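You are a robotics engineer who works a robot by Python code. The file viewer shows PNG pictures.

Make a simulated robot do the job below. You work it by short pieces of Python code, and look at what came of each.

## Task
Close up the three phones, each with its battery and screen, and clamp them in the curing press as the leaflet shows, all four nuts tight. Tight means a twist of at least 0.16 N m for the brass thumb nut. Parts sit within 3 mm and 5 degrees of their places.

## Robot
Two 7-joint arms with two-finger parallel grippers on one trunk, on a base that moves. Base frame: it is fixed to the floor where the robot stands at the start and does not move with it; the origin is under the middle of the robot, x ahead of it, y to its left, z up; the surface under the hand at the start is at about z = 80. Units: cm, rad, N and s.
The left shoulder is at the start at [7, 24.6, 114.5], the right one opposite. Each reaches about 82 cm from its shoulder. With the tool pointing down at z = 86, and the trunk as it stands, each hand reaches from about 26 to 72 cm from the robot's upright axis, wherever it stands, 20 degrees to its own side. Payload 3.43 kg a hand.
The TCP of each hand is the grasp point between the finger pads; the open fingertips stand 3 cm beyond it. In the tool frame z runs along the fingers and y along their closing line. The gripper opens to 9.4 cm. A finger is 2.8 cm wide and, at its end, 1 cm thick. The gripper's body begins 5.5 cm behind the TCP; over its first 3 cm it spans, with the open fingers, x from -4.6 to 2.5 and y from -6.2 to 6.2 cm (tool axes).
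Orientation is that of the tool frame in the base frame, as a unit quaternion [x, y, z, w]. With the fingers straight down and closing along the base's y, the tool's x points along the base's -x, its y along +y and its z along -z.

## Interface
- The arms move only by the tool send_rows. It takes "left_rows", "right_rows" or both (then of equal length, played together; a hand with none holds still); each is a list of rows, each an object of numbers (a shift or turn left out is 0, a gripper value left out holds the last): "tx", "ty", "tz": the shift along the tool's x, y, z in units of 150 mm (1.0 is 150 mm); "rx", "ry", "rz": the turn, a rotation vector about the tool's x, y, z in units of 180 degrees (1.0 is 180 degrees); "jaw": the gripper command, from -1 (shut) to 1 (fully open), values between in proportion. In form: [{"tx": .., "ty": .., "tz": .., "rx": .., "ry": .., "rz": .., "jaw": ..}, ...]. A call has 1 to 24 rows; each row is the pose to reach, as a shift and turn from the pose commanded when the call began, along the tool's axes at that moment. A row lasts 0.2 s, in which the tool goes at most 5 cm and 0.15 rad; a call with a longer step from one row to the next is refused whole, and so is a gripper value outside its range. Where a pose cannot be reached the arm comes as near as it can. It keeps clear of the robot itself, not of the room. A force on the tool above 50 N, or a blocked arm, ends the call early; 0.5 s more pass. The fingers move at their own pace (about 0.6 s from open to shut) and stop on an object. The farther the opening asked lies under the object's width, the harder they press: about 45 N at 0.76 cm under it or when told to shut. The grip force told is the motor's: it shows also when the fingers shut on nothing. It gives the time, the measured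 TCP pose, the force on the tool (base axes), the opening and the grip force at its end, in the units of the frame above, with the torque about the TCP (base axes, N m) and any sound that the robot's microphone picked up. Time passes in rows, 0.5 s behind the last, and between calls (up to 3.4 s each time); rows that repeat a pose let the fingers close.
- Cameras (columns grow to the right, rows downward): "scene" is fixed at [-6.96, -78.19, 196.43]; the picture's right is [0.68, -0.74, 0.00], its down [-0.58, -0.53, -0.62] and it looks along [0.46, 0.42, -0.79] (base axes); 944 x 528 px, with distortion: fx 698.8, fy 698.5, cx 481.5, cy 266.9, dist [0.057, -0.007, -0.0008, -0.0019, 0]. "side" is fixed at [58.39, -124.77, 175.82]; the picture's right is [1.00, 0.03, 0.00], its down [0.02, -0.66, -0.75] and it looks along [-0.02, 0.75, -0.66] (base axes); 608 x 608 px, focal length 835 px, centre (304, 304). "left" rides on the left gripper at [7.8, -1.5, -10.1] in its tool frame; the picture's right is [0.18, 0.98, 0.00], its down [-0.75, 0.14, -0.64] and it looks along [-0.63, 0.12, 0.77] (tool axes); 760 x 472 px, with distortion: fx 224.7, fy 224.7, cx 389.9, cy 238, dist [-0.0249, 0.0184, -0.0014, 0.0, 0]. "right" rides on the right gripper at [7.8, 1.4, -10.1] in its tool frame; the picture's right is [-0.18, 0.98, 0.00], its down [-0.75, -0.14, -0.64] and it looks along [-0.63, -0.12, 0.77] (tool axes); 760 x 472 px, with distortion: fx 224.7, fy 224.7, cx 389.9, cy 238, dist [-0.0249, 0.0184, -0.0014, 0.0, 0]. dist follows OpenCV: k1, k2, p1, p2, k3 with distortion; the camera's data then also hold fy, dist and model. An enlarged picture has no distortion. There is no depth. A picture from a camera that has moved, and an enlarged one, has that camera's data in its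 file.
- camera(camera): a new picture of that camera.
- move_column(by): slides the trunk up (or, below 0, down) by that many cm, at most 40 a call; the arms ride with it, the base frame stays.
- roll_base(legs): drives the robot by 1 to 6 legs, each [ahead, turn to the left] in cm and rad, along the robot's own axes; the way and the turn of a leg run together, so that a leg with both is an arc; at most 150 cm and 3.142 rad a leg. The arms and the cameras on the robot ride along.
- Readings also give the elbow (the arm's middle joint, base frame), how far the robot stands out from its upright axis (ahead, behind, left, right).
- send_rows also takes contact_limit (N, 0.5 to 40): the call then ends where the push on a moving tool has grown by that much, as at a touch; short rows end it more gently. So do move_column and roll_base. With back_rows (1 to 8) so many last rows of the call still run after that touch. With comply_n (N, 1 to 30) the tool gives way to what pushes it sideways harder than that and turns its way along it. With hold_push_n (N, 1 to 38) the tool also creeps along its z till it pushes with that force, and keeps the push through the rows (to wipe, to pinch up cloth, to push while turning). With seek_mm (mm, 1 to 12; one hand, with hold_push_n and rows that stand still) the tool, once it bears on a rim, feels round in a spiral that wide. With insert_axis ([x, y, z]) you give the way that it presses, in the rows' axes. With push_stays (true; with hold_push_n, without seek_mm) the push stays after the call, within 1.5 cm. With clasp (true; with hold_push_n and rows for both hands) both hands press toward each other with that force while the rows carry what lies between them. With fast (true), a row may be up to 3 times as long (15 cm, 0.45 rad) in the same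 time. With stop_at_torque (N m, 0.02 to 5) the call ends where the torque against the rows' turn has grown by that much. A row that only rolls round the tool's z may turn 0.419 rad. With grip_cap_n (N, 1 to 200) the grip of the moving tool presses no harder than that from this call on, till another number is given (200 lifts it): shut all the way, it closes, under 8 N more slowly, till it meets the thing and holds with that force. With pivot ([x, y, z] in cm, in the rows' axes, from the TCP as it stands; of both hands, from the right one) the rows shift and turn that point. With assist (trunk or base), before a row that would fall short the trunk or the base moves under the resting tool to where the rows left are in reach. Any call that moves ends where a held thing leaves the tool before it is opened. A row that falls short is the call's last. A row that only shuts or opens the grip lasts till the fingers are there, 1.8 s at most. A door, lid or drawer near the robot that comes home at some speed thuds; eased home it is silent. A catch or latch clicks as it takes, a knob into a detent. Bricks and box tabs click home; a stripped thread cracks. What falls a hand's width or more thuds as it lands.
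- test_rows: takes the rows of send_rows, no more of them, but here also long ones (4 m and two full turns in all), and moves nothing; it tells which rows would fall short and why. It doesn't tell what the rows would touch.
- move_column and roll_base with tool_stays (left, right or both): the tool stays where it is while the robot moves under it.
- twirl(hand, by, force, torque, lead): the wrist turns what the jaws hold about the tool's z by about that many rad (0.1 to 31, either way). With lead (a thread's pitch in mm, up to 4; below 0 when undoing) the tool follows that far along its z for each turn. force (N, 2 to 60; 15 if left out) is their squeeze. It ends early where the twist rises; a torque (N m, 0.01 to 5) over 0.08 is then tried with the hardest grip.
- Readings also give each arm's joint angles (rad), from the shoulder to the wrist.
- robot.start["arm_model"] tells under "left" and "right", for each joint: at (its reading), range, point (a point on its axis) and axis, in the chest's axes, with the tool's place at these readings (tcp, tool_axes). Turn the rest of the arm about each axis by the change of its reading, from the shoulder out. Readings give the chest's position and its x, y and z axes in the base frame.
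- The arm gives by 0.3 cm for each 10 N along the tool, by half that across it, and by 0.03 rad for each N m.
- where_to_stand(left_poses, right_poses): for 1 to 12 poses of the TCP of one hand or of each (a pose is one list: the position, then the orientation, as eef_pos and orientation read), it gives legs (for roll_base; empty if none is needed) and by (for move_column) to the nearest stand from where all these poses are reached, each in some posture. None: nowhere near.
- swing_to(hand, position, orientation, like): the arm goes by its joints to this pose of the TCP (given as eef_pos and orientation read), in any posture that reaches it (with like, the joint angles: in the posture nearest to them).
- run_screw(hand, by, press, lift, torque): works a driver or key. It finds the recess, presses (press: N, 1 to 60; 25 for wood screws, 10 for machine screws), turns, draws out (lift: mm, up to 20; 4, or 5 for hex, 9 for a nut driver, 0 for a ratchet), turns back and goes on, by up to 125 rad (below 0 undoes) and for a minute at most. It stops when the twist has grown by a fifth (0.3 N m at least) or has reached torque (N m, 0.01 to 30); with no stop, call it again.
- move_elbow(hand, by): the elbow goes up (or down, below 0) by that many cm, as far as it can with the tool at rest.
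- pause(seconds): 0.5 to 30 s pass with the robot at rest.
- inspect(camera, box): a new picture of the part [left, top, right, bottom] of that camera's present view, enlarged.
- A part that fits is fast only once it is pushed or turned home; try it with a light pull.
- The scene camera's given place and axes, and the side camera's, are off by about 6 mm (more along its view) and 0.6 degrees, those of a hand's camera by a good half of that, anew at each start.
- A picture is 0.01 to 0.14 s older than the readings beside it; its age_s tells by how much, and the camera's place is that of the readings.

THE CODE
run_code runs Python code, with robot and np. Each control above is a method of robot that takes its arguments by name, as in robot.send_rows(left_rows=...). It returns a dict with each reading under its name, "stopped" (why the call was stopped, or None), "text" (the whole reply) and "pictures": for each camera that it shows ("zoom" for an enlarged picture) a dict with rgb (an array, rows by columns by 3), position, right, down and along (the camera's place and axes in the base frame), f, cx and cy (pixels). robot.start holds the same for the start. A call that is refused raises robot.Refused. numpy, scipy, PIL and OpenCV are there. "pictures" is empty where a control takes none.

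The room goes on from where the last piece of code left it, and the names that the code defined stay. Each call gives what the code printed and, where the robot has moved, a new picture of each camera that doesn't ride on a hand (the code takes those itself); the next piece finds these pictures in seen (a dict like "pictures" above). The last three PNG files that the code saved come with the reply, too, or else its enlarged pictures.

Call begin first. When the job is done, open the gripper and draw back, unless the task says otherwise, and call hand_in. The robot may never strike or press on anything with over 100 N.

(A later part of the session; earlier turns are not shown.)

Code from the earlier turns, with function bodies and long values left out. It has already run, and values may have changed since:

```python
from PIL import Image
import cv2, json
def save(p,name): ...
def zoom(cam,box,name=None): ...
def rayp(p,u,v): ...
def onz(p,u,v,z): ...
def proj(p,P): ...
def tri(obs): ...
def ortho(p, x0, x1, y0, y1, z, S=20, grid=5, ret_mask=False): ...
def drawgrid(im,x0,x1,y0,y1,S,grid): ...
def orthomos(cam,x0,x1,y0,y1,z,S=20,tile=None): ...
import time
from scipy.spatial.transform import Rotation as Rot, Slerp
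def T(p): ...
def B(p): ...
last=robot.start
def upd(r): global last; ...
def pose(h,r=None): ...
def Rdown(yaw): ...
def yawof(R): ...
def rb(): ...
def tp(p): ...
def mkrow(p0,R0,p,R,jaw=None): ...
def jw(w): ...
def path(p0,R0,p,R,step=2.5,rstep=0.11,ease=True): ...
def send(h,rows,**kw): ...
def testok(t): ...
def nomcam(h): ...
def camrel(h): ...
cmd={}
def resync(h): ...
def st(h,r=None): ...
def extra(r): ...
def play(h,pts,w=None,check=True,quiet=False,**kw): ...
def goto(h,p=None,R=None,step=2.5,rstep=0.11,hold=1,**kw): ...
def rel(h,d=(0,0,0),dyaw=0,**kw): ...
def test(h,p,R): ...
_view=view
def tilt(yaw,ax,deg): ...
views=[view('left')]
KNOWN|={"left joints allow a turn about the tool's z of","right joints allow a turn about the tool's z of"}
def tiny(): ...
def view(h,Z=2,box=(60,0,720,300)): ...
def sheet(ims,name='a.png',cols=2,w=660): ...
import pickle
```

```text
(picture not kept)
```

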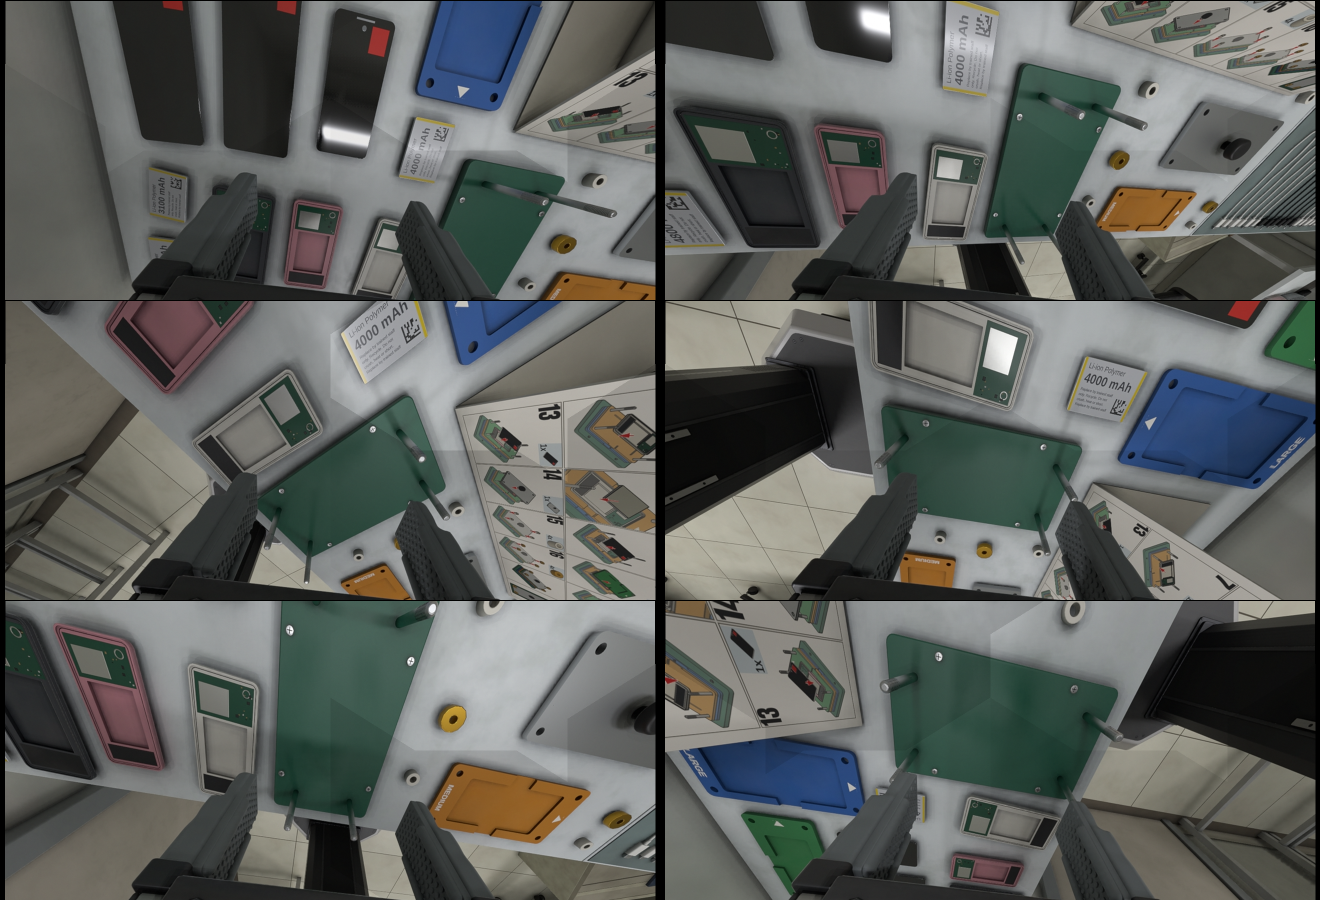

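```python
from scipy.optimize import least_squares
from scipy.sparse import lil_matrix
Rnom={'left':np.array([[0.1848,-0.754,-0.6303],[0.9828,0.1407,0.1198],[-0.0017,-0.6416,0.767]])}
U,_,Vt=np.linalg.svd(Rnom['left']); Rnom['left']=U@Vt
HE={'left':(np.array([7.8,-1.45,-10.05]),Rnom['left'])}
def setcam(v,p,R,he=None):
    t,Rc=he or HE[v['hand']]
    C=R@Rc; v['position']=p+R@t; v['right'],v['down'],v['along']=C[:,0],C[:,1],C[:,2]; v['tp']=np.array(p); v['tR']=R
for v in views:
    v['rd']=dict(position=v['position'].copy(),C=np.stack([v['right'],v['down'],v['along']],1)) if 'rd' not in v else v['rd']
    setcam(v,*v['cmd'])
def patch(v,X,r=1.0,S=20):
    n=int(r*S); g=np.arange(-n,n+1)/S
    yy,xx=np.meshgrid(-g,-g)
    P=np.stack([X[0]+xx,X[1]+yy,np.full_like(xx,X[2])],-1).reshape(-1,3)
    if ((P-v['position'])@v['along']).min()<1: return None
    q=proj(v,P).reshape(2*n+1,2*n+1,2).astype(np.float32); H,W=v['rgb'].shape[:2]
    if q.min()<8 or q[...,0].max()>W-12 or q[...,1].max()>H-3: return None
    if 'g' not in v: v['g']=cv2.cvtColor(v['rgb'],cv2.COLOR_RGB2GRAY).astype(np.float32)
    return cv2.remap(v['g'],q[...,0],q[...,1],cv2.INTER_CUBIC)
def match(v,X,tpl,sr=0.7,r=0.7,S=20):
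    im=patch(v,X,r+sr,S)
    if im is None: return None
    c=cv2.matchTemplate(im,tpl,cv2.TM_CCOEFF_NORMED); i,j=np.unravel_index(c.argmax(),c.shape)
    if not(0<i<c.shape[0]-1 and 0<j<c.shape[1]-1): return None
    gy=(c[i+1,j]-c[i-1,j])/2;gx=(c[i,j+1]-c[i,j-1])/2
    Hh=np.array([[c[i+1,j]+c[i-1,j]-2*c[i,j],(c[i+1,j+1]+c[i-1,j-1]-c[i+1,j-1]-c[i-1,j+1])/4],[0,c[i,j+1]+c[i,j-1]-2*c[i,j]]]);Hh[1,0]=Hh[0,1]
    if np.linalg.eigvalsh(Hh).max()>-0.004: return None
    d=-np.linalg.solve(Hh,[gy,gx])
    if abs(d).max()>1: return None
    m=(c.shape[0]-1)/2
    Y=np.array([X[0]-(i+d[0]-m)/S,X[1]-(j+d[1]-m)/S,X[2]])
    return proj(v,Y)[0],c[i,j]
def res(v,X):
    d=X-v['position']; return v['f']*abs(d[2])/np.linalg.norm(d)/(d@v['along']) if d@v['along']>0 else 0
def seeds(views,reg=(45,100,-36,53),z=81.4):
    out=[]
    for k,v in enumerate(views):
        im,q=ortho(v,*reg,z,20,ret_mask=True); H,W=v['rgb'].shape[:2]
        m=((q[...,0]>30)&(q[...,0]<W-30)&(q[...,1]>20)&(q[...,1]<H*.56)).astype(np.uint8)
        g=cv2.cvtColor(im,cv2.COLOR_RGB2GRAY)
        c=cv2.goodFeaturesToTrack(g,150,0.02,20,mask=m,blockSize=9)
        for a,b in c[:,0]:
            X=np.array([reg[1]-(b+.5)/20,reg[3]-(a+.5)/20,z]); out.append((res(v,X),k,X))
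    out.sort(key=lambda t:-t[0]); S=[]
    for r_,k,X in out:
        if r_>10 and all(np.linalg.norm(X-Y)>0.9 for _,Y in S): S.append((k,X))
    return S
def tracks(views,S,sr=0.7,th=0.88):
    L=[]
    for k,X in S:
        tpl=patch(views[k],X,0.7)
        if tpl is None: continue
        ob=[(k,proj(views[k],X)[0])]
        for j,v in enumerate(views):
            if j==k or res(v,X)<7: continue
            m=match(v,X,tpl,sr)
            if m and m[1]>th: ob.append((j,m[0]))
        if len(ob)>=4: L.append((X,ob))
    return L
S0=seeds(views); L=tracks(views,S0); print(len(S0),len(L),np.bincount([j for X,ob in L for j,_ in ob]))
def BA(views,L,h='left'):
    nv=len(views); vi=np.array([j for X,ob in L for j,_ in ob]); li=np.array([i for i,(X,ob) in enumerate(L) for _ in ob]); uv=np.array([u for X,ob in L for _,u in ob])
    P0=np.array([v['cmd'][0] for v in views]);R0=Rot.from_matrix(np.array([v['cmd'][1] for v in views]))
    Pr=np.array([v['tool_p'] for v in views]);Rr=Rot.from_matrix(np.array([v['tool_R'] for v in views]))
    F=np.array([[v['f'],v['cx'],v['cy']] for v in views])[vi]
    def un(x):
        t=HE[h][0]+x[:3]; Rc=HE[h][1]@Rot.from_rotvec(x[3:6]).as_matrix()
        a=x[6:6+6*nv].reshape(nv,6); return t,Rc,P0+a[:,:3],Rot.from_rotvec(a[:,3:])*R0,x[6+6*nv:].reshape(-1,3)
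    def fun(x):
        t,Rc,P,R,X=un(x); Rm=R.as_matrix(); C=Rm@Rc; O=P+Rm@t
        Q=np.einsum('nij,ni->nj',C[vi],X[li]-O[vi])
        e=(Q[:,:2]/Q[:,2:]*F[:,:1]+F[:,1:]-uv)/0.3
        pr=np.hstack([(P-Pr)/0.07,(R*Rr.inv()).as_rotvec()/0.002,(P-P0)/0.1])
        n=np.linalg.norm(e,axis=1,keepdims=True)+1e-9; e=e*np.sqrt(np.log1p(n*n/2)*2)/n
        return np.concatenate([e.ravel(),pr.ravel(),x[:3]/0.4])
    x0=np.concatenate([np.zeros(6+6*nv),np.array([tri([(views[j],*u) for j,u in ob]) for X,ob in L]).ravel()])
    for it in range(25):
        # Gauss-Newton with grouped finite differences
        f0=fun(x0); from scipy.sparse import coo_matrix; import scipy.sparse.linalg as sl, scipy.sparse as sp
        no=len(vi); rows=[];cols=[];vals=[]; eps=1e-5
        for k in range(6):
            x=x0.copy();x[k]+=eps;d=(fun(x)-f0)/eps; nz=np.nonzero(d)[0]; rows.append(nz);cols.append(np.full(len(nz),k));vals.append(d[nz])
            x=x0.copy();x[6+k:6+6*nv:6]+=eps;d=(fun(x)-f0)/eps; own=np.concatenate([np.repeat(vi,2),np.repeat(np.arange(nv),9)]); rows.append(np.arange(len(own)));cols.append(6+6*own+k);vals.append(d[:len(own)])
        for k in range(3):
            x=x0.copy();x[6+6*nv+k::3]+=eps;d=(fun(x)-f0)/eps; rows.append(np.arange(2*no));cols.append(6+6*nv+3*np.repeat(li,2)+k);vals.append(d[:2*no])
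        J=coo_matrix((np.concatenate(vals),(np.concatenate(rows),np.concatenate(cols))),shape=(len(f0),len(x0))).tocsr()
        A=(J.T@J).tocsc(); g=J.T@f0; lam=1e-7
        while lam<1e3:
            dx=-sl.spsolve(A+lam*sp.diags(A.diagonal())+1e-6*sp.eye(len(x0)),g)
            if (fun(x0+dx)**2).sum()<(f0**2).sum(): x0=x0+dx; break
            lam*=10
    t,Rc,P,R,X=un(x0); f0=fun(x0); e=np.linalg.norm(f0[:2*len(vi)].reshape(-1,2),axis=1)
    print('t',t.round(3),'drot deg',np.degrees(x0[3:6]).round(3),'median px',np.median(e)*.3)
    HE[h]=(t,Rc)
    for k,v in enumerate(views): setcam(v,P[k],R[k].as_matrix())
    print(np.hstack([P-P0,P-Pr,np.degrees((R*R0.inv()).as_rotvec()),np.degrees((R*Rr.inv()).as_rotvec())]).round(2))
    return X,np.array([np.median(e[li==i]) for i in range(len(L))])
X,E=BA(views,L)
```

```text
288 92 [61 50 50 48 40 42 47 63 44 52 30 41 42 19]
t [ 7.587 -1.609 -9.724] drot deg [ 0.219 -0.01   0.148] median px 0.11042818882494293
[[-0.06  0.01 -0.01  0.09  0.04 -0.04 -0.06 -0.05  0.02 -0.06 -0.05  0.02]
 [-0.06 -0.05 -0.03 -0.04  0.02  0.06 -0.29 -0.09  0.23  0.04  0.06 -0.06]
 [-0.08 -0.01 -0.   -0.01 -0.02  0.1   0.08  0.08  0.28  0.04 -0.08  0.09]
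 [-0.05  0.02  0.04 -0.02 -0.    0.09 -0.14 -0.24  0.24  0.   -0.06 -0.02]
 [-0.02 -0.01 -0.01  0.07  0.11  0.03  0.2  -0.1   0.2   0.01  0.08  0.01]
 [-0.05  0.03 -0.01 -0.03 -0.03  0.01  0.09 -0.03  0.2   0.07  0.08 -0.09]
 [ 0.05 -0.02 -0.03  0.06  0.05 -0.06  0.18 -0.08  0.19  0.05  0.02 -0.1 ]
 [-0.   -0.03 -0.02  0.04 -0.07 -0.06 -0.07 -0.07  0.08 -0.   -0.    0.01]
 [ 0.01  0.05  0.06 -0.01  0.05 -0.14  0.15 -0.16 -0.01  0.1  -0.   -0.07]
 [ 0.01  0.04  0.07  0.03 -0.03  0.06 -0.04 -0.04  0.24 -0.01 -0.02  0.06]
 [ 0.01 -0.03 -0.03  0.04 -0.04 -0.    0.16  0.08  0.28 -0.1   0.06 -0.02]
 [ 0.04 -0.07 -0.   -0.09 -0.07 -0.08  0.1   0.2   0.34 -0.05  0.02  0.07]
 [ 0.03 -0.02 -0.02  0.01  0.05  0.04  0.13 -0.1   0.32  0.    0.    0.03]
 [ 0.03 -0.06  0.02 -0.05  0.02 -0.    0.12 -0.01  0.31 -0.04 -0.03  0.05]]
at 40 s; pictures: none, as the robot has not moved
```

```python
def fitE(views):
    dR=Rot.from_matrix(np.array([v['tR']@v['cmd'][1].T for v in views])).mean().as_matrix()
    dp=np.mean([v['tp']-dR@v['cmd'][0] for v in views],0); return dR,dp
dR,dp=fitE(views); print(np.degrees(Rot.from_matrix(dR).as_rotvec()))
print(np.array([v['tp']-(dR@v['cmd'][0]+dp) for v in views]).round(2).T)
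cmd['left']=(dR@cmd['left'][0]+dp,dR@cmd['left'][1])
LM=[dict(X=X[i],tpl=patch(views[L[i][1][0][0]],X[i],0.7)) for i in range(len(L)) if E[i]<1.2]
LM=[l for l in LM if l['tpl'] is not None]; print(len(LM))
def O(v,reg,z,S=20,grid=1):
    im=ortho(v,*reg,z,S,grid=0); return drawgrid(im,*reg,S,grid)
reg=(44,80,-20,54)
im=O(views[7],reg,81.4,20,5)
for l in LM:
    x,y,z=l['X']; c=(int((reg[3]-y)*20),int((reg[1]-x)*20)); cv2.circle(im,c,2,(255,0,0),-1); cv2.putText(im,'%.2f'%(z-80),(c[0]+3,c[1]),0,0.35,(255,255,0),1)
Image.fromarray(im).save('a.png')
```

```text
[ 0.04246792 -0.04376471  0.20832509]
[[-0.09 -0.05 -0.03 -0.01  0.01 -0.01  0.04  0.01  0.07  0.03  0.01  0.03  0.    0.  ]
 [ 0.02 -0.04 -0.    0.03  0.    0.06  0.01  0.01  0.04  0.03 -0.03 -0.07  0.   -0.06]
 [-0.   -0.03 -0.01  0.03 -0.01 -0.01 -0.03 -0.02  0.04  0.06 -0.03  0.   -0.01  0.02]]
89
at 40 s; pictures: a.png
```

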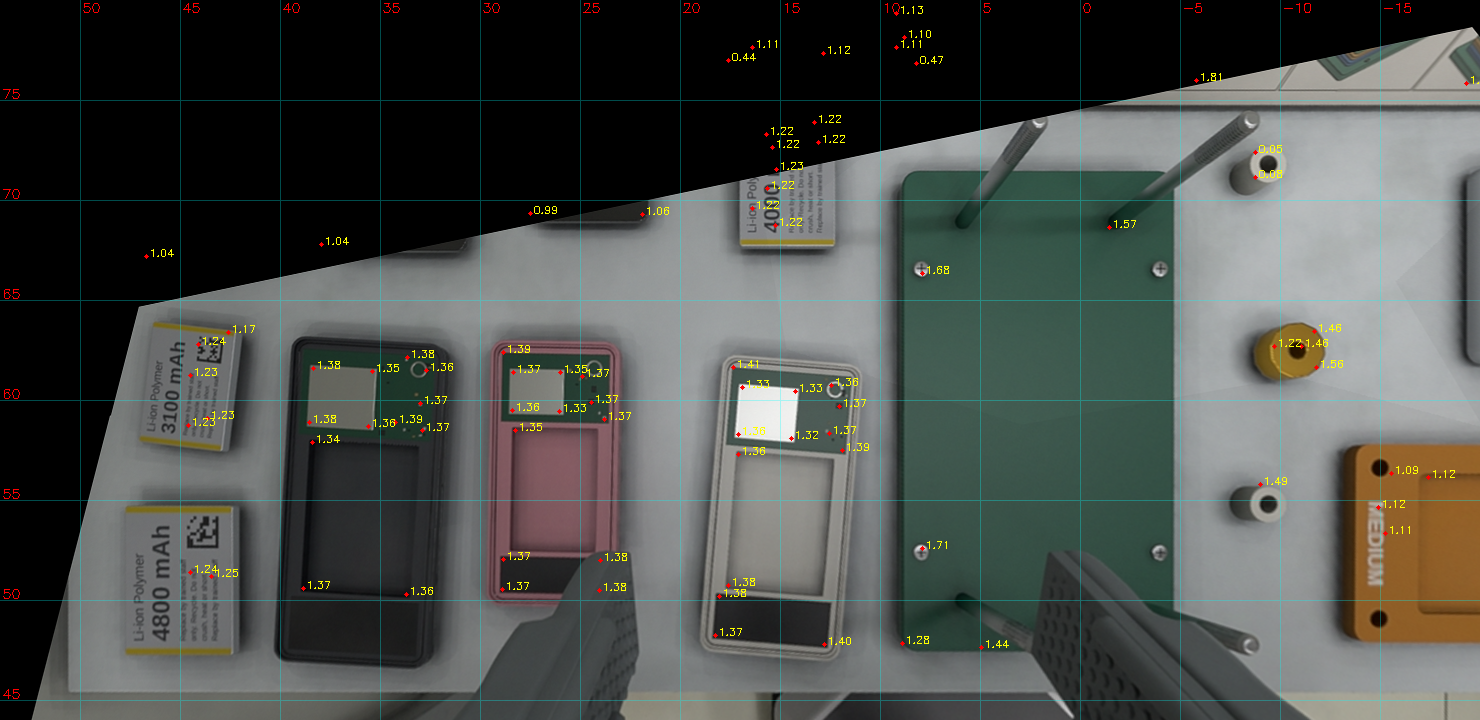

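```python
goto('left',[62,20,93],90)
def zat(h,X,Z=6,name=None):
    # zoom around world point X
    c=dict(f=224.7,fy=224.7,cx=389.9,cy=238.,dist=[-0.0249,0.0184,-0.0014,0,0],hand=h); setcam(c,*cmd[h])
    u,v_=proj(c,X)[0]; tw,th=760/Z,472/Z
    x=int(np.clip(u-tw/2,0,760-tw-1));y=int(np.clip(v_-th/2,0,472-th-1))
    p=dict(zoom(h,[x,y,int(x+tw+1),int(y+th+1)])); p['hand']=h; p['cmd']=cmd[h]; setcam(p,*cmd[h]); tiny()
    if name: save(p,name)
    return p
v1=view('left',2)
a=zat('left',[62,23,81]);b=zat('left',[69.5,23,81]);c=zat('left',[59,43,81]);d=zat('left',[56,31,81])
sheet([a['rgb'],b['rgb'],c['rgb'],d['rgb']],w=760)
```

```text
l t43 cmd [62. 20. 93.] err [ 0.08  0.04 -0.03] yaw 90.01 tilt [0. 0.] F [ 0.1 -0.2  0.6] M [ 0.01 -0.01  0.01] w 9.39 g 0.0 elb [ 35.  38. 122.] q [ 2.13  1.    0.82  1.82  1.37  1.49 -1.34]
at 43 s; pictures: scene, side, z.png, a.png
```

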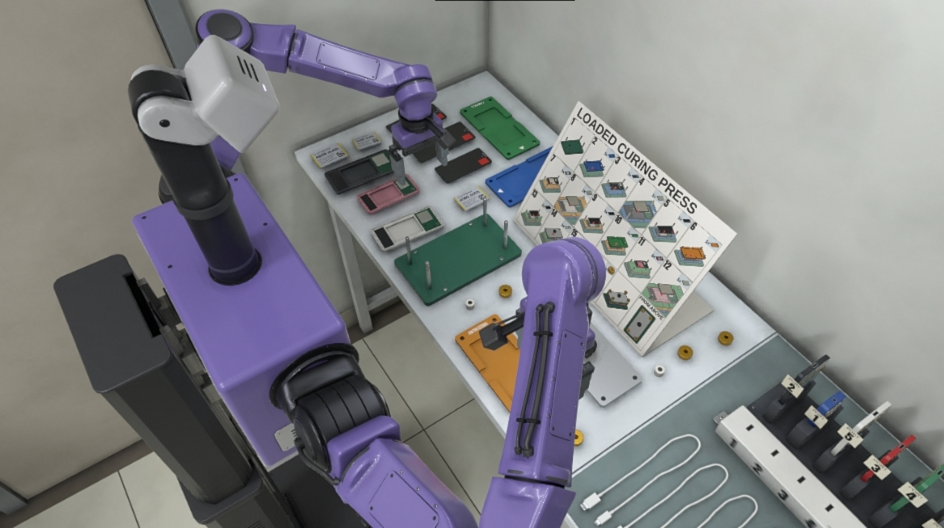

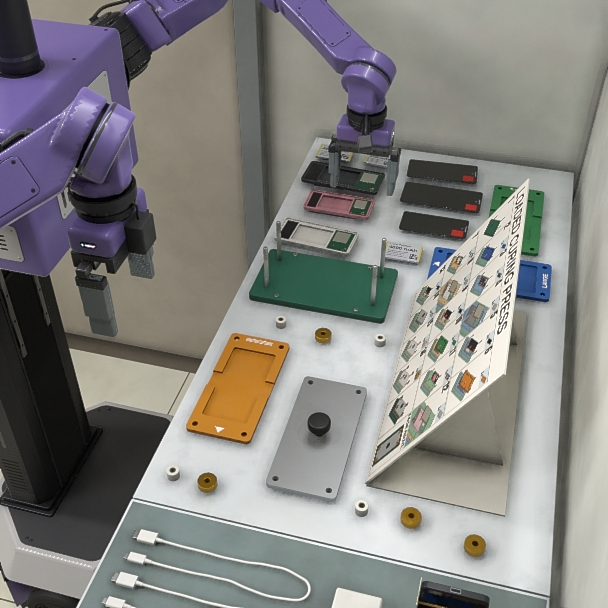

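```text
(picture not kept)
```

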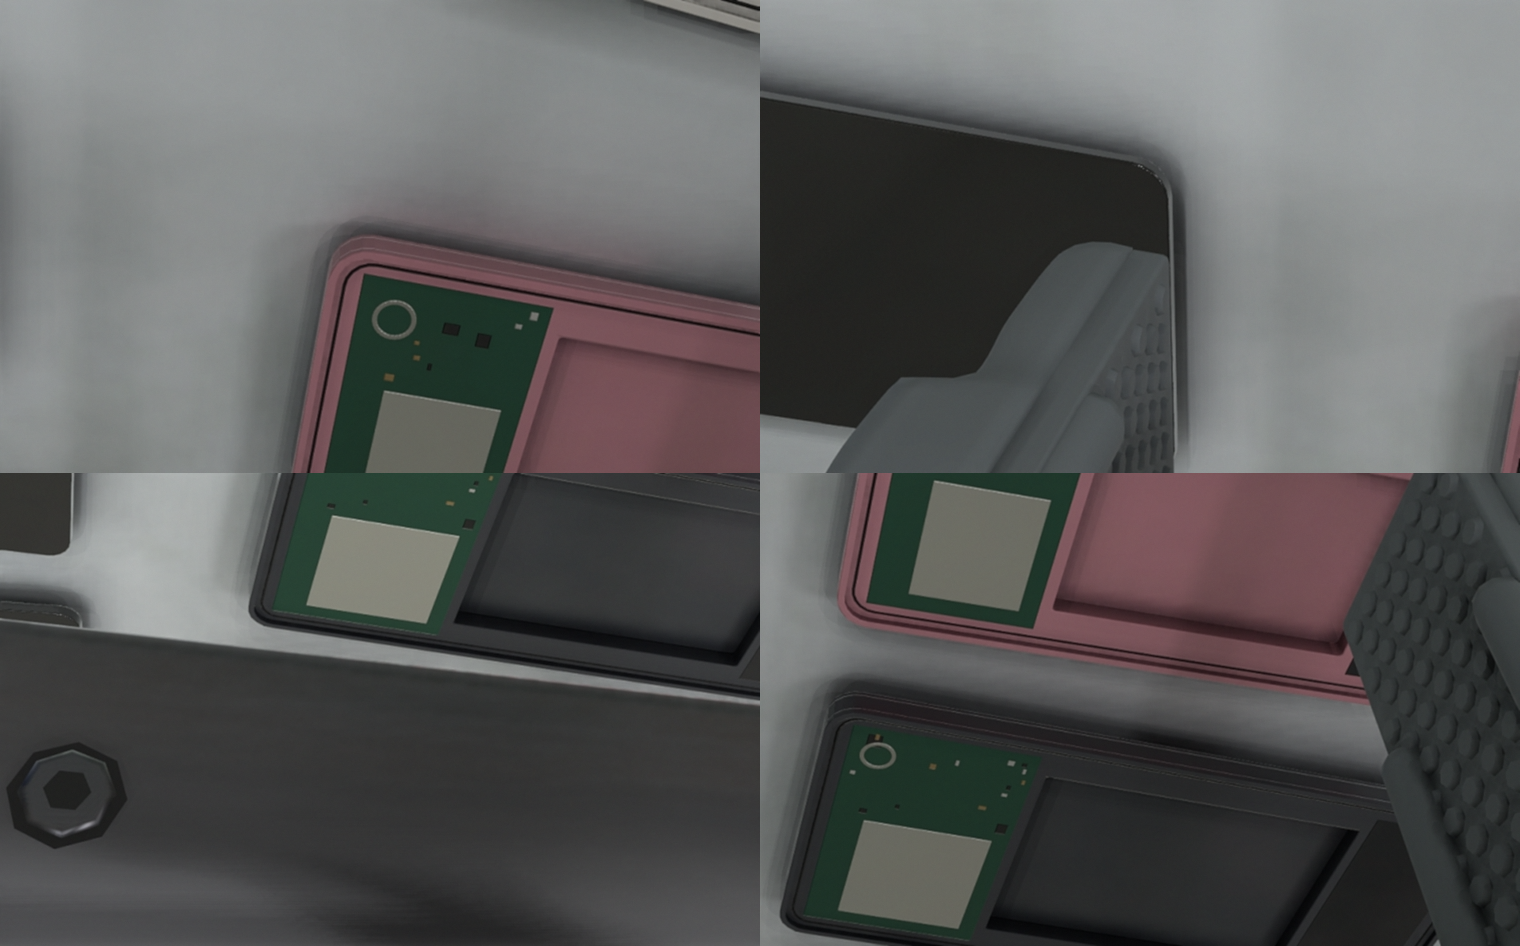

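```python
goto('left',[60,2.5,104],180)
a=zoom('side',[275,180,376,281]);b=zoom('side',[380,180,481,281]);c=zoom('side',[300,130,401,231])
def up(im,box,k=2): return cv2.resize(im[box[1]:box[3],box[0]:box[2]],None,fx=k,fy=k,interpolation=cv2.INTER_CUBIC)
sheet([a['rgb'],b['rgb']],w=760); Image.fromarray(up(c['rgb'],(0,50,608,400))).save('b.png')
```

```text
l t47 cmd [ 60.    2.5 104. ] err [-0.04 -0.03  0.01] yaw -179.94 tilt [-0.14  0.21] F [-0.1  0.1 -0.2] M [-0.01 -0.02  0.03] w 9.39 g 0.0 elb [ 41.  29. 127.] q [2.14 0.65 1.14 1.81 1.47 1.71 0.51]
at 47 s; pictures: scene, side, a.png, b.png
```

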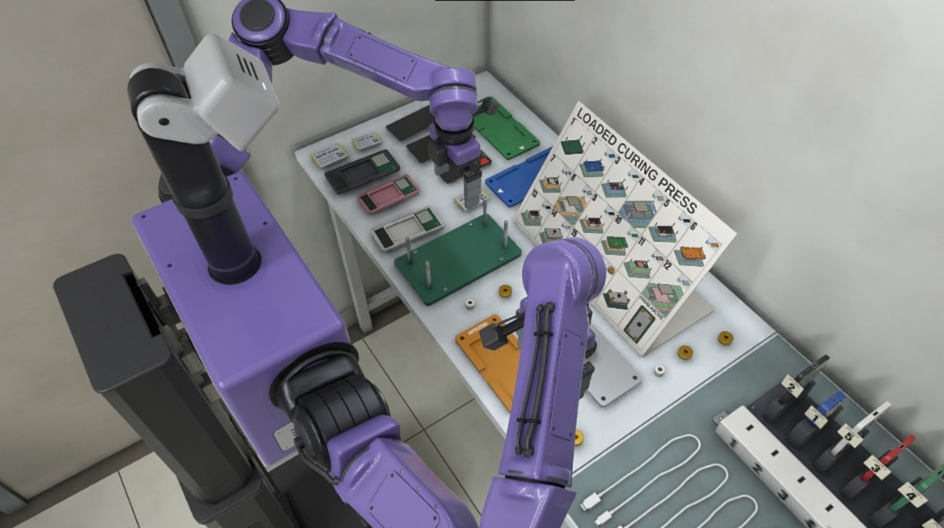

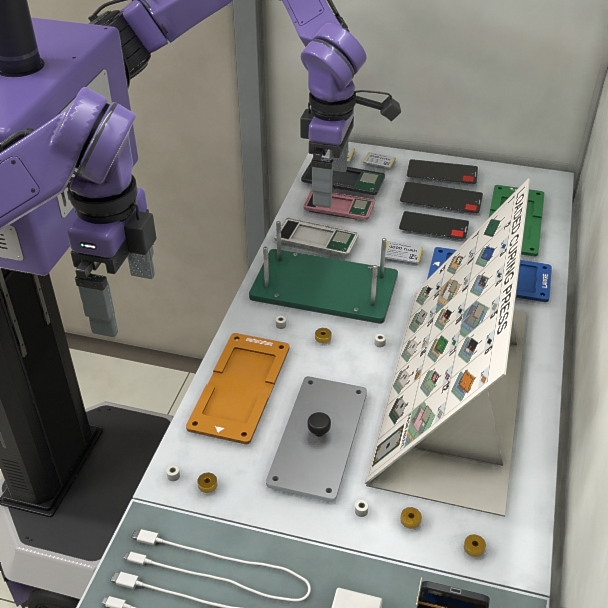

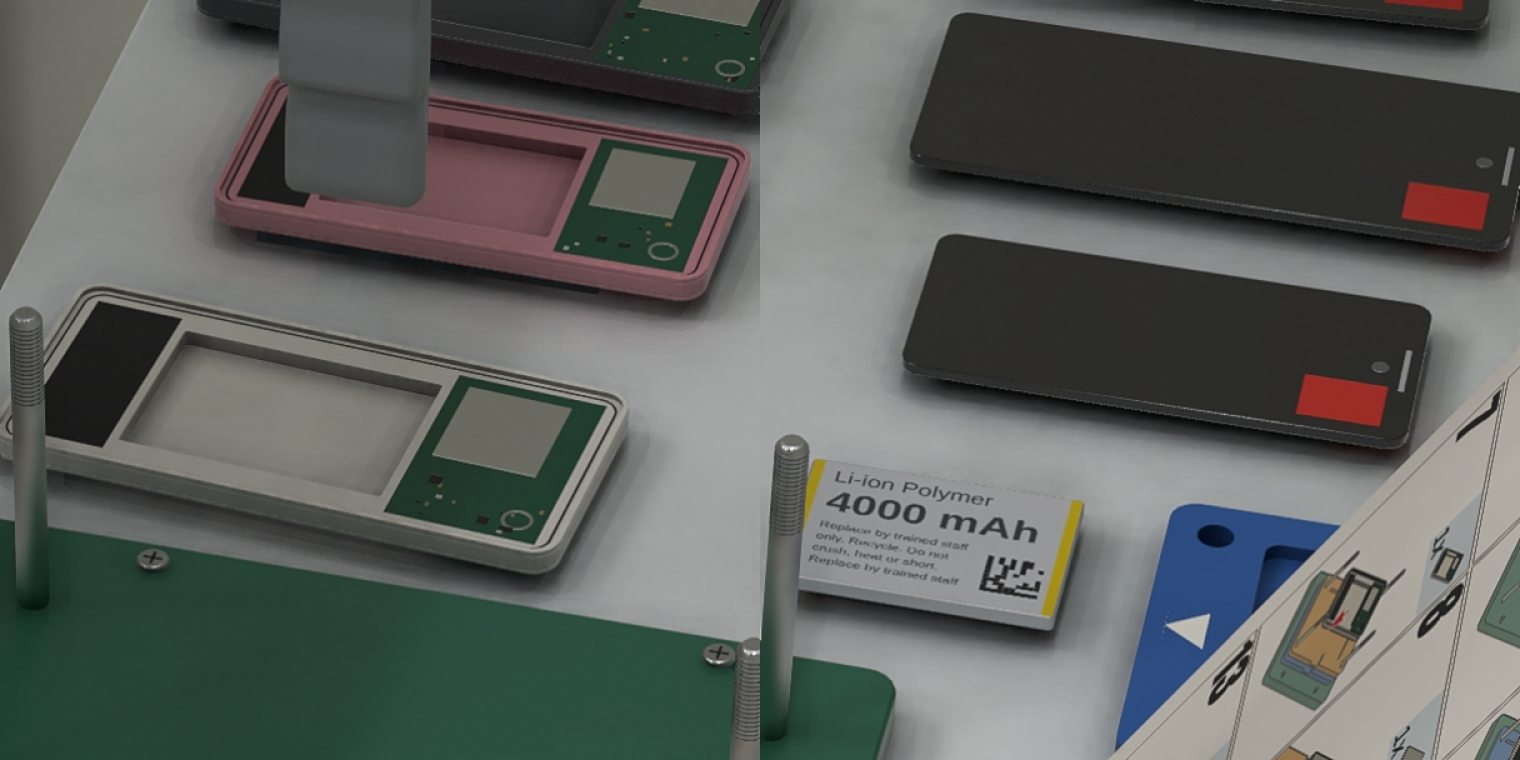

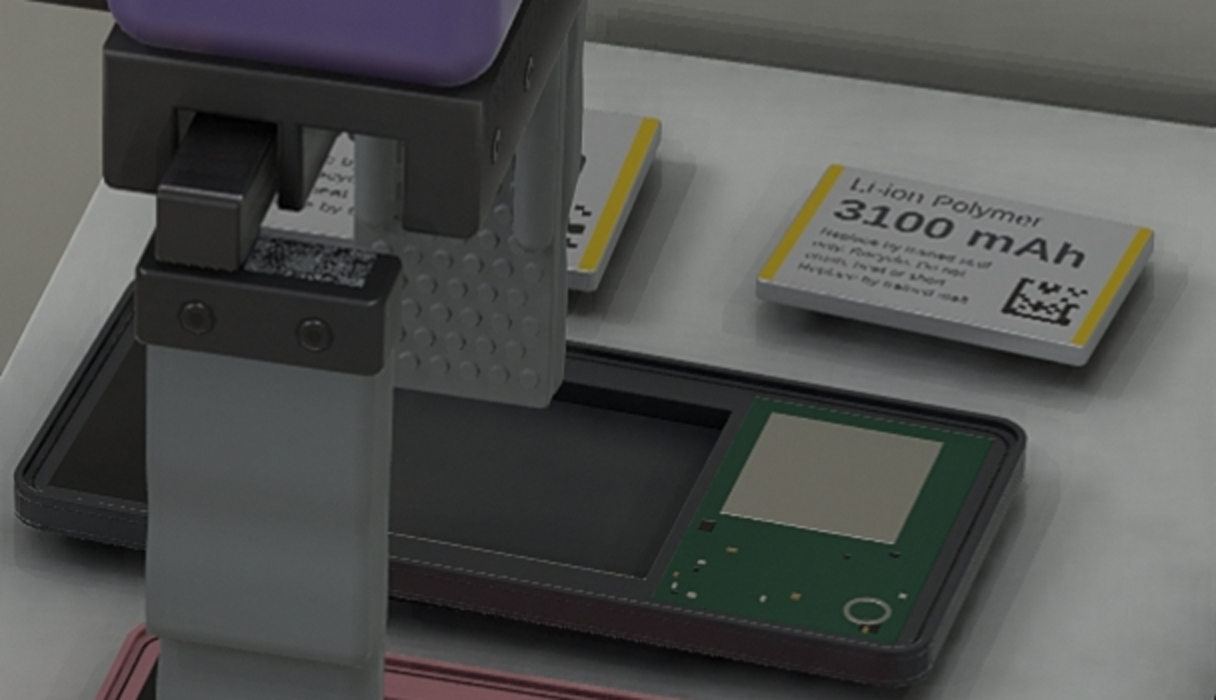

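```python
s=zoom('scene',[240,270,400,400]); s=tp(s)
rc=tp(dict(position=[26.54,-30.88,124.56],right=[0.1835,0.983,0.0026],down=[0.7533,-0.1423,0.642],along=[0.6315,-0.1158,-0.7667],f=224.7,cx=389.9,cy=238.))
for uv in [(500,155),(500,178),(548,50),(462,240)]:
    print(onz(rc,220+uv[0]/1.407,100+(uv[1]-236)/1.407,0).round(1))
im=s['rgb'].copy()
for vv in (48,50,52,54,56):
    q=proj(s,[[0,vv,0],[80,vv,0]]).astype(int); cv2.line(im,tuple(q[0]),tuple(q[1]),(255,255,0),1); q=proj(s,[[20,vv,0]])[0].astype(int); cv2.putText(im,str(vv),tuple(q),0,.4,(255,0,0))
for uu in (25,30,35,40):
    q=proj(s,[[uu,40,0],[uu,56,0]]).astype(int); cv2.line(im,tuple(q[0]),tuple(q[1]),(0,255,255),1); cv2.putText(im,str(uu),tuple(q[0]),0,.4,(255,0,0))
Image.fromarray(im).save('a.png')
```

```text
[26.7 54.   0. ]
[31.9 57.1  0. ]
[ 6.3 54.5  0. ]
[48.7 53.7  0. ]
at 47 s; pictures: a.png
```

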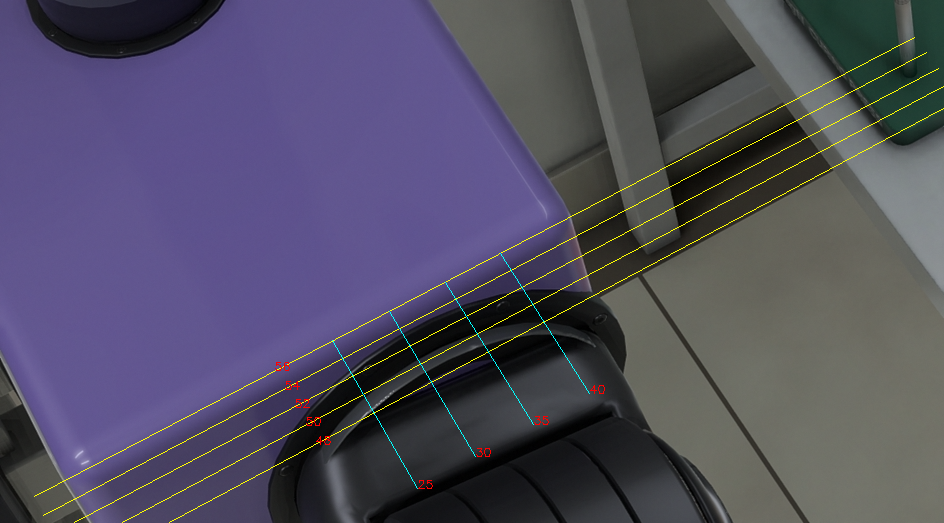

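```python
def FM(h,r=None):
    r=r or last; return T(r[h+'_wrist_force']),T(r[h+'_moment'])
def localize(v,sr=0.5,th=0.85,verbose=True):
    h=v['hand']; ob=[]
    for l in LM:
        if res(v,l['X'])<7: continue
        m=match(v,l['X'],l['tpl'],sr)
        if m and m[1]>th: ob.append((l['X'],m[0]))
    if len(ob)<4: print('few landmarks',len(ob)); return None
    Xs=np.array([o[0] for o in ob]);uv=np.array([o[1] for o in ob]); p0,R0=v['cmd']; sc_=v['f']/450
    def fun(x):
        setcam(v,p0+x[:3],Rot.from_rotvec(x[3:]).as_matrix()@R0)
        return np.concatenate([((proj(v,Xs)-uv)/(0.3*sc_)).ravel(),x[:3]/0.15,x[3:]/0.003])
    s=least_squares(fun,np.zeros(6),loss='cauchy',f_scale=1.5,x_scale=[.1]*3+[.003]*3); e=fun(s.x)
    if verbose: print('loc n',len(ob),'med px %.2f'%(np.median(abs(e[:-6]))*.3*sc_),'dp',s.x[:3].round(3),'drot',np.degrees(s.x[3:]).round(2))
    return s.x
def touch(h,dmax,step=0.05,thr=1.5,d=(0,0,-1),n0=5,verbose=True,hold=2):
    d=np.array(d,float); p0,R0=cmd[h]
    play(h,[cmd[h]]*n0,check=False,quiet=True); F0,M0=FM(h); log=[]; s=0; hit=False
    while s<dmax-1e-6:
        s=min(dmax,s+step); r=play(h,[(p0+d*s,R0)]*(1+hold),check=False,quiet=True); F,M=FM(h); log.append(np.r_[cmd[h][0]@abs(d),F-F0,M-M0])
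        if r['stopped'] or -(F-F0)@d>thr: hit=True; break
    if verbose: print('F0',F0.round(2),M0.round(3)); print(np.array(log)[-6:].round(2))
    return hit,np.array(log)
t0=time.time()
goto('left',[65.3,20,95],180,w=0)
goto('left',[65.3,20,83.6],180)
v=view('left',2); localize(v); vclosed=v
hit,lg=touch('left',1.2,0.05,4); print(time.time()-t0); print(last['text'])
rel('left',(0,0,3))
save(v,'a.png')
```

```text
l t50 cmd [65.3 20.  95. ] err [ 0.07 -0.03  0.06] yaw 179.95 tilt [-0.13  0.1 ] F [ 0.3  0.7 -0.4] M [-0.02  0.04 -0.01] w 0.02 g 34.8 elb [ 37.  36. 122.] q [2.05 0.94 0.93 1.66 1.37 1.57 0.14] 
l t51 cmd [65.3 20.  83.6] err [0.05 0.13 0.03] yaw -179.94 tilt [0. 0.] F [0.7 0.2 0.4] M [-0.01  0.02 -0.01] w 0.02 g 34.3 elb [ 39.  35. 117.] q [1.8  0.89 0.92 1.6  1.35 1.3  0.26] 
loc n 24 med px 0.23 dp [-0.017  0.105 -0.005] drot [ 0.04  0.09 -0.  ]
F0 [ 0.22  0.36 -0.3 ] [-0.024  0.015 -0.01 ]
[[83.05  0.77 -0.23  0.8   0.03 -0.04  0.02]
 [83.   -0.32  0.03  0.3   0.06 -0.01 -0.01]
 [82.95 -0.37 -0.19  3.    0.05 -0.02 -0.01]
 [82.9  -0.32  0.03  2.8   0.02  0.03  0.  ]
 [82.85 -0.38  0.73  2.6   0.04  0.03  0.01]
 [82.8  -0.62  0.88  5.2   0.06  0.06 -0.01]]
25.131439924240112
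time_s: 63.7
left_eef_pos: [68.17, 4.21, 82.94]
left_orientation: [0.993, -0.117, 0.001, 0.0]
left_wrist_force: [-0.1, 1.3, 4.9]
left_mean force: [0.48, 0.66, 4.75]
left_moment: [0.05, 0.06, -0.02]
left_gripper_width: 0.02
left_gripper_force: 34.2
left_joint angles: [1.785, 0.883, 0.922, 1.588, 1.356, 1.283, 0.269]
left_elbow: [46.49, 25.1, 117.25]
right_eef_pos: [35.06, -52.17, 114.5]
right_orientation: [0.118, 0.993, 0.0, 0.001]
right_wrist_force: [-0.5, -0.3, -0.6]
right_mean force: [0.05, -0.27, 0.03]
right_moment: [0.02, 0.01, -0.02]
right_gripper_width: 9.4
right_gripper_force: 0.0
right_joint angles: [2.962, 1.382, 0.747, 2.194, -0.136, -2.431, 1.726]
right_elbow: [7.11, -66.61, 121.46]
left joints allow a turn about the tool's z of: [3.142, -2.793]
trunk travel left (down, up): [-72.5, 11.5]
robot x, y, heading: [9.54, -13.1, -0.237]
stands out: [63.5, 27.2, 53.3, 60.0]
chest position: [9.44, -12.83, 114.52]
chest axes: [[0.9718, -0.2358, 0.0004], [0.2358, 0.9718, 0.0002], [-0.0005, -0.0001, 1.0]]
l t65 cmd [65.3 20.  85.8] err [-0.15  0.06 -0.08] yaw -179.94 tilt [0.11 0.01] F [ 0.7 -0.8 -0.8] M [-0.01  0.03  0.  ] w 0.02 g 34.7 elb [ 39.  36. 119.] q [1.85 0.91 0.92 1.63 1.36 1.34 0.25]
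at 65 s; pictures: scene, side, z.png, a.png
```

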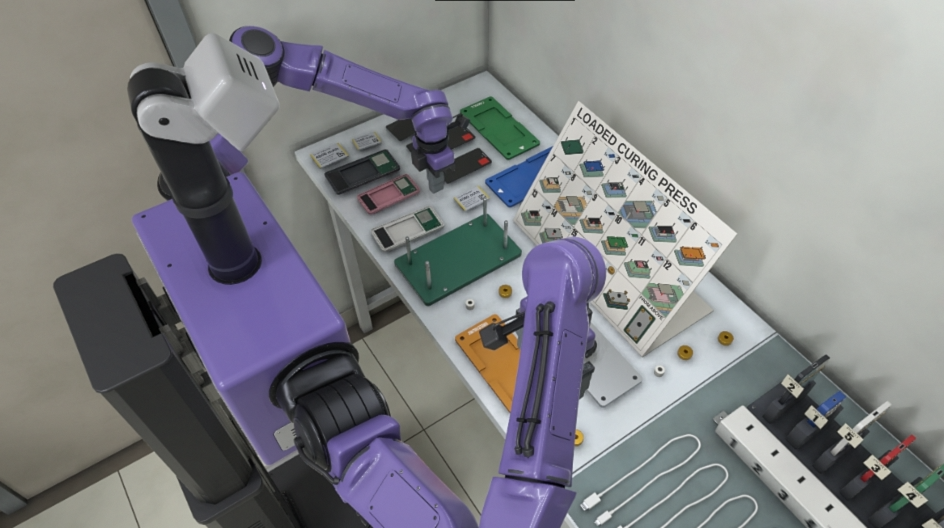

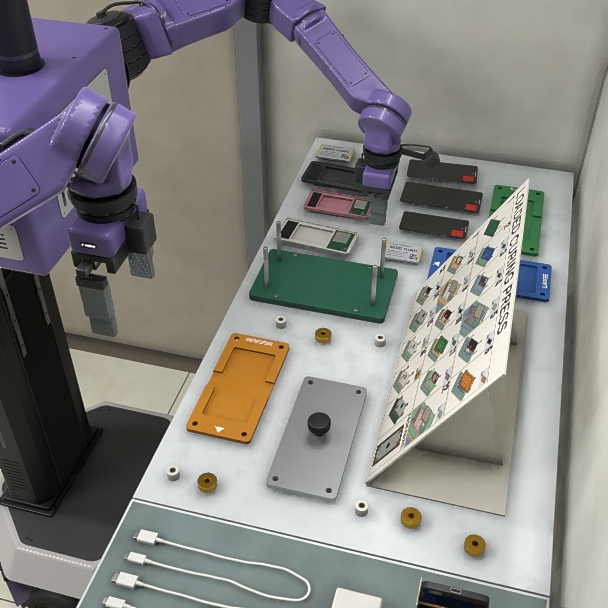

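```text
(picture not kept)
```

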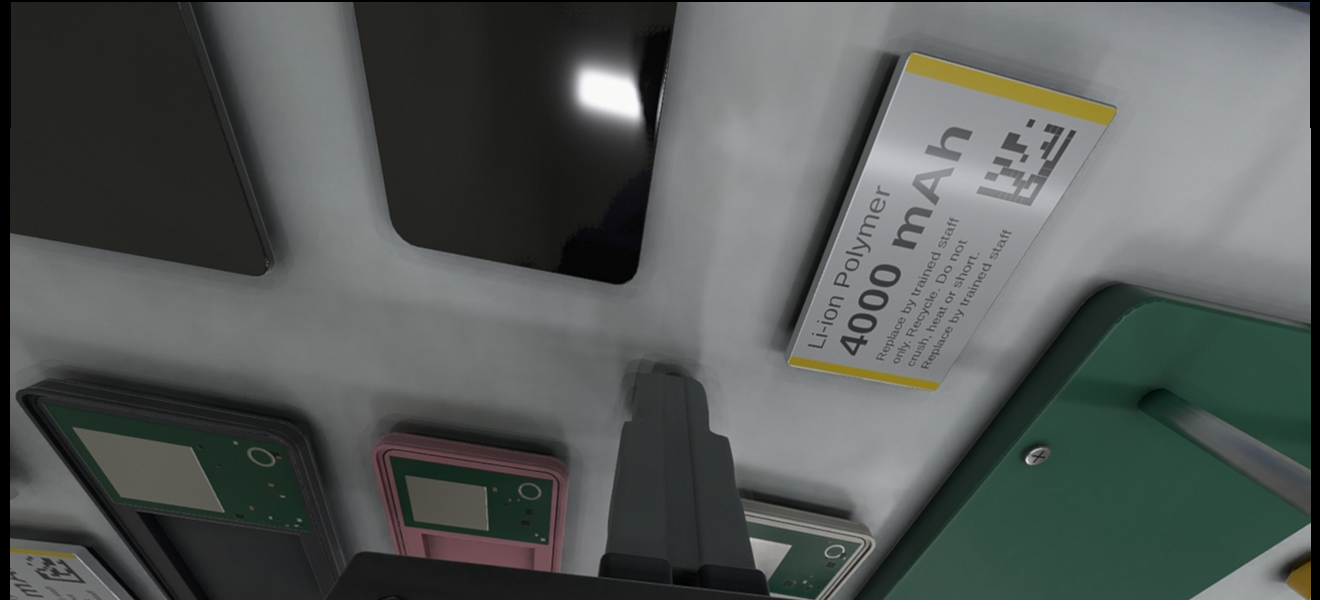

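```python
def FM(h,r=None):
    r=r or last; return T(r.get(h+'_mean force',r[h+'_wrist_force'])),T(r[h+'_moment'])
def fix(h,**kw):
    v=view(h,2); x=localize(v,**kw)
    if x is not None: cmd[h]=(v['tp'].copy(),v['tR'].copy()); v['cmd']=cmd[h]
    return v
def drive(d,turn=0):
    r=upd(robot.roll_base(legs=[[d,turn]])); extra(r); print(r['stopped']); rb()
    for h in ('left','right'): resync(h)
goto('left',[56,18,98],180,w=9.4)
drive(9); fix('left',sr=0.7)
SV={}
for nm,p in dict(white=[54.6,15,93],pink=[56.5,26.3,92],black=[55,36,93]).items():
    goto('left',p,180); v=view('left',3,(262,0,515,290)); localize(v); SV[nm]=v
sheet([SV[k]['rgb'] for k in SV],cols=3,w=500)
```

```text
l t67 cmd [56. 18. 98.] err [-0.02  0.1  -0.08] yaw -179.83 tilt [ 0.13 -0.1 ] F [ 0.3 -0.2 -0.5] M [-0.04 -0.02  0.  ] w 9.4 g 0.1 elb [ 31.  40. 122.] q [2.26 1.17 0.88 2.08 1.26 1.69 0.3 ] 
None
robot [ 20.95 -10.33] hd -0.1 chest z 114.55 [54.4, 27.2, 57.9, 59.9]
loc n 57 med px 0.10 dp [ 0.007  0.061 -0.038] drot [0.03 0.05 0.06]
l t70 cmd [54.6 15.  93. ] err [-0.08 -0.01  0.09] yaw -179.83 tilt [0.11 0.01] F [-0.5 -0.2  0.6] M [-0.01 -0.    0.  ] w 9.4 g 0.1 elb [ 36.  42. 118.] q [2.26 1.37 0.78 2.48 1.05 1.67 0.55] 
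loc n 18 med px 0.20 dp [-0.126 -0.043  0.106] drot [ 0.11 -0.08  0.08]
l t72 cmd [56.5 26.3 92. ] err [-0.25  0.05  0.01] yaw -179.83 tilt [ 0.01 -0.11] F [0.4 0.5 0.2] M [ 0.   -0.01 -0.02] w 9.4 g 0.0 elb [ 28.  43. 111.] q [ 2.29  1.75  0.78  2.32  0.8   1.94 -0.01] 
loc n 18 med px 0.14 dp [-0.184  0.014  0.06 ] drot [0.03 0.03 0.08]
l t74 cmd [55. 36. 93.] err [-0.2   0.03  0.21] yaw -179.83 tilt [ 0.13 -0.1 ] F [-0.4  0.  -0.2] M [-0.01 -0.   -0.03] w 9.4 g 0.1 elb [ 22.  42. 108.] q [ 2.17  1.96  1.01  2.18  0.68  2.1  -0.45] 
loc n 13 med px 0.35 dp [-0.226  0.059  0.06 ] drot [-0.   -0.04  0.07]
at 74 s; pictures: scene, side, z.png, a.png
```

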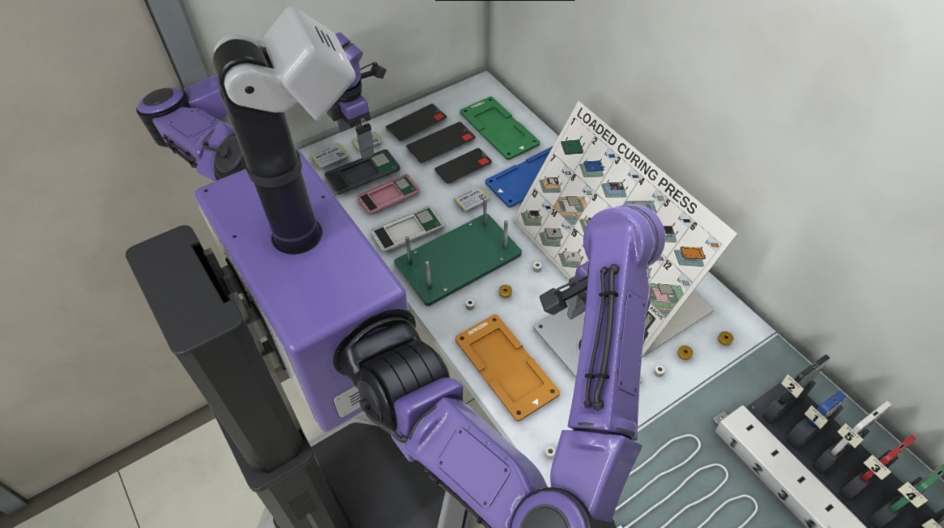

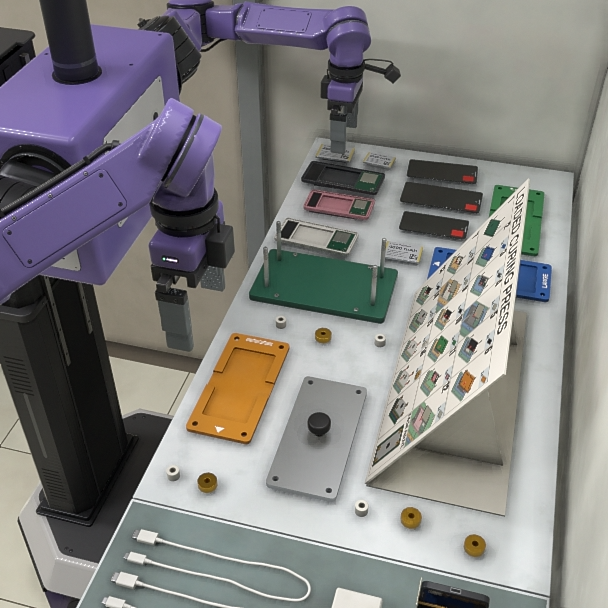

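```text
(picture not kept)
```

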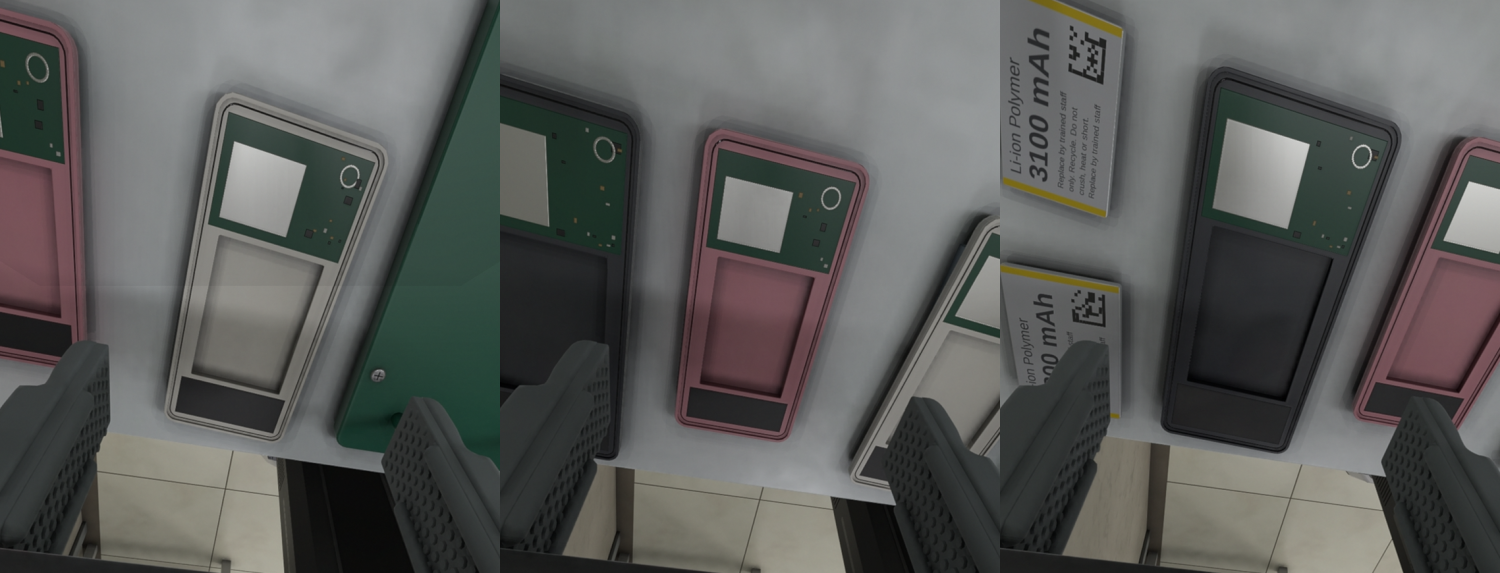

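```python
cmd['left']=(cmd['left'][0]+[-0.18,0.01,0.07],cmd['left'][1])
for nm,p in dict(b48=[54,41,93],b31=[61,41,93],sM=[72,40,94],sL=[74,33.5,94],sS=[75,24.5,93],b40=[70,15,93]).items():
    goto('left',p,180); v=view('left',3,(200,0,580,290)); localize(v); SV[nm]=v
sheet([SV[k]['rgb'] for k in list(SV)[3:]],cols=3,w=500)
```

```text
l t76 cmd [54. 41. 93.] err [-0.09  0.12 -0.11] yaw -179.83 tilt [ 0.01 -0.11] F [ 0.2 -0.8 -0.4] M [-0.04  0.02  0.01] w 9.4 g 0.1 elb [ 21.  42. 108.] q [ 2.13  2.01  1.09  2.07  0.67  2.1  -0.61] 
loc n 9 med px 0.22 dp [-0.064  0.04   0.006] drot [0.19 0.   0.09]
l t77 cmd [61. 41. 93.] err [-0.13  0.09  0.02] yaw -179.94 tilt [0. 0.] F [-0.2  0.3  0.4] M [ 0.01  0.   -0.01] w 9.4 g 0.0 elb [ 28.  43. 111.] q [ 2.24  1.74  0.9   1.85  0.84  1.94 -0.48] 
loc n 21 med px 0.14 dp [-0.072  0.123  0.049] drot [0.07 0.02 0.06]
l t79 cmd [72. 40. 94.] err [0.06 0.01 0.13] yaw -179.94 tilt [0. 0.] F [0.4 0.3 0.1] M [0.   0.   0.03] w 9.4 g 0.0 elb [ 39.  41. 119.] q [ 2.12  1.25  0.84  1.44  1.27  1.66 -0.38] 
loc n 12 med px 0.15 dp [0.081 0.061 0.084] drot [-0.07  0.03  0.17]
l t80 cmd [74.  33.5 94. ] err [ 0.02 -0.01  0.  ] yaw -179.94 tilt [0.1  0.13] F [-0.3 -0.1  0.1] M [ 0.01  0.   -0.02] w 9.4 g 0.1 elb [ 42.  39. 120.] q [ 2.07  1.14  0.87  1.51  1.31  1.61 -0.2 ] 
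loc n 13 med px 0.16 dp [ 0.046  0.106 -0.072] drot [0.03 0.02 0.19]
l t82 cmd [75.  24.5 93. ] err [-0.09 -0.09  0.06] yaw -179.94 tilt [0.1  0.13] F [-0.3 -0.4  0.9] M [ 0.   -0.01 -0.01] w 9.4 g 0.1 elb [ 45.  37. 120.] q [2.   1.   0.93 1.6  1.35 1.55 0.04] 
loc n 26 med px 0.18 dp [0.003 0.059 0.044] drot [ 0.02 -0.02  0.14]
l t84 cmd [70. 15. 93.] err [0.13 0.03 0.05] yaw -179.94 tilt [0.1  0.13] F [ 0.8 -0.4  0.4] M [-0.06 -0.05  0.  ] w 9.4 g 0.1 elb [ 46.  36. 121.] q [2.02 0.96 0.97 1.87 1.31 1.52 0.38] 
loc n 30 med px 0.17 dp [0.117 0.001 0.009] drot [0.05 0.02 0.11]
at 84 s; pictures: scene, side, z.png, a.png
```

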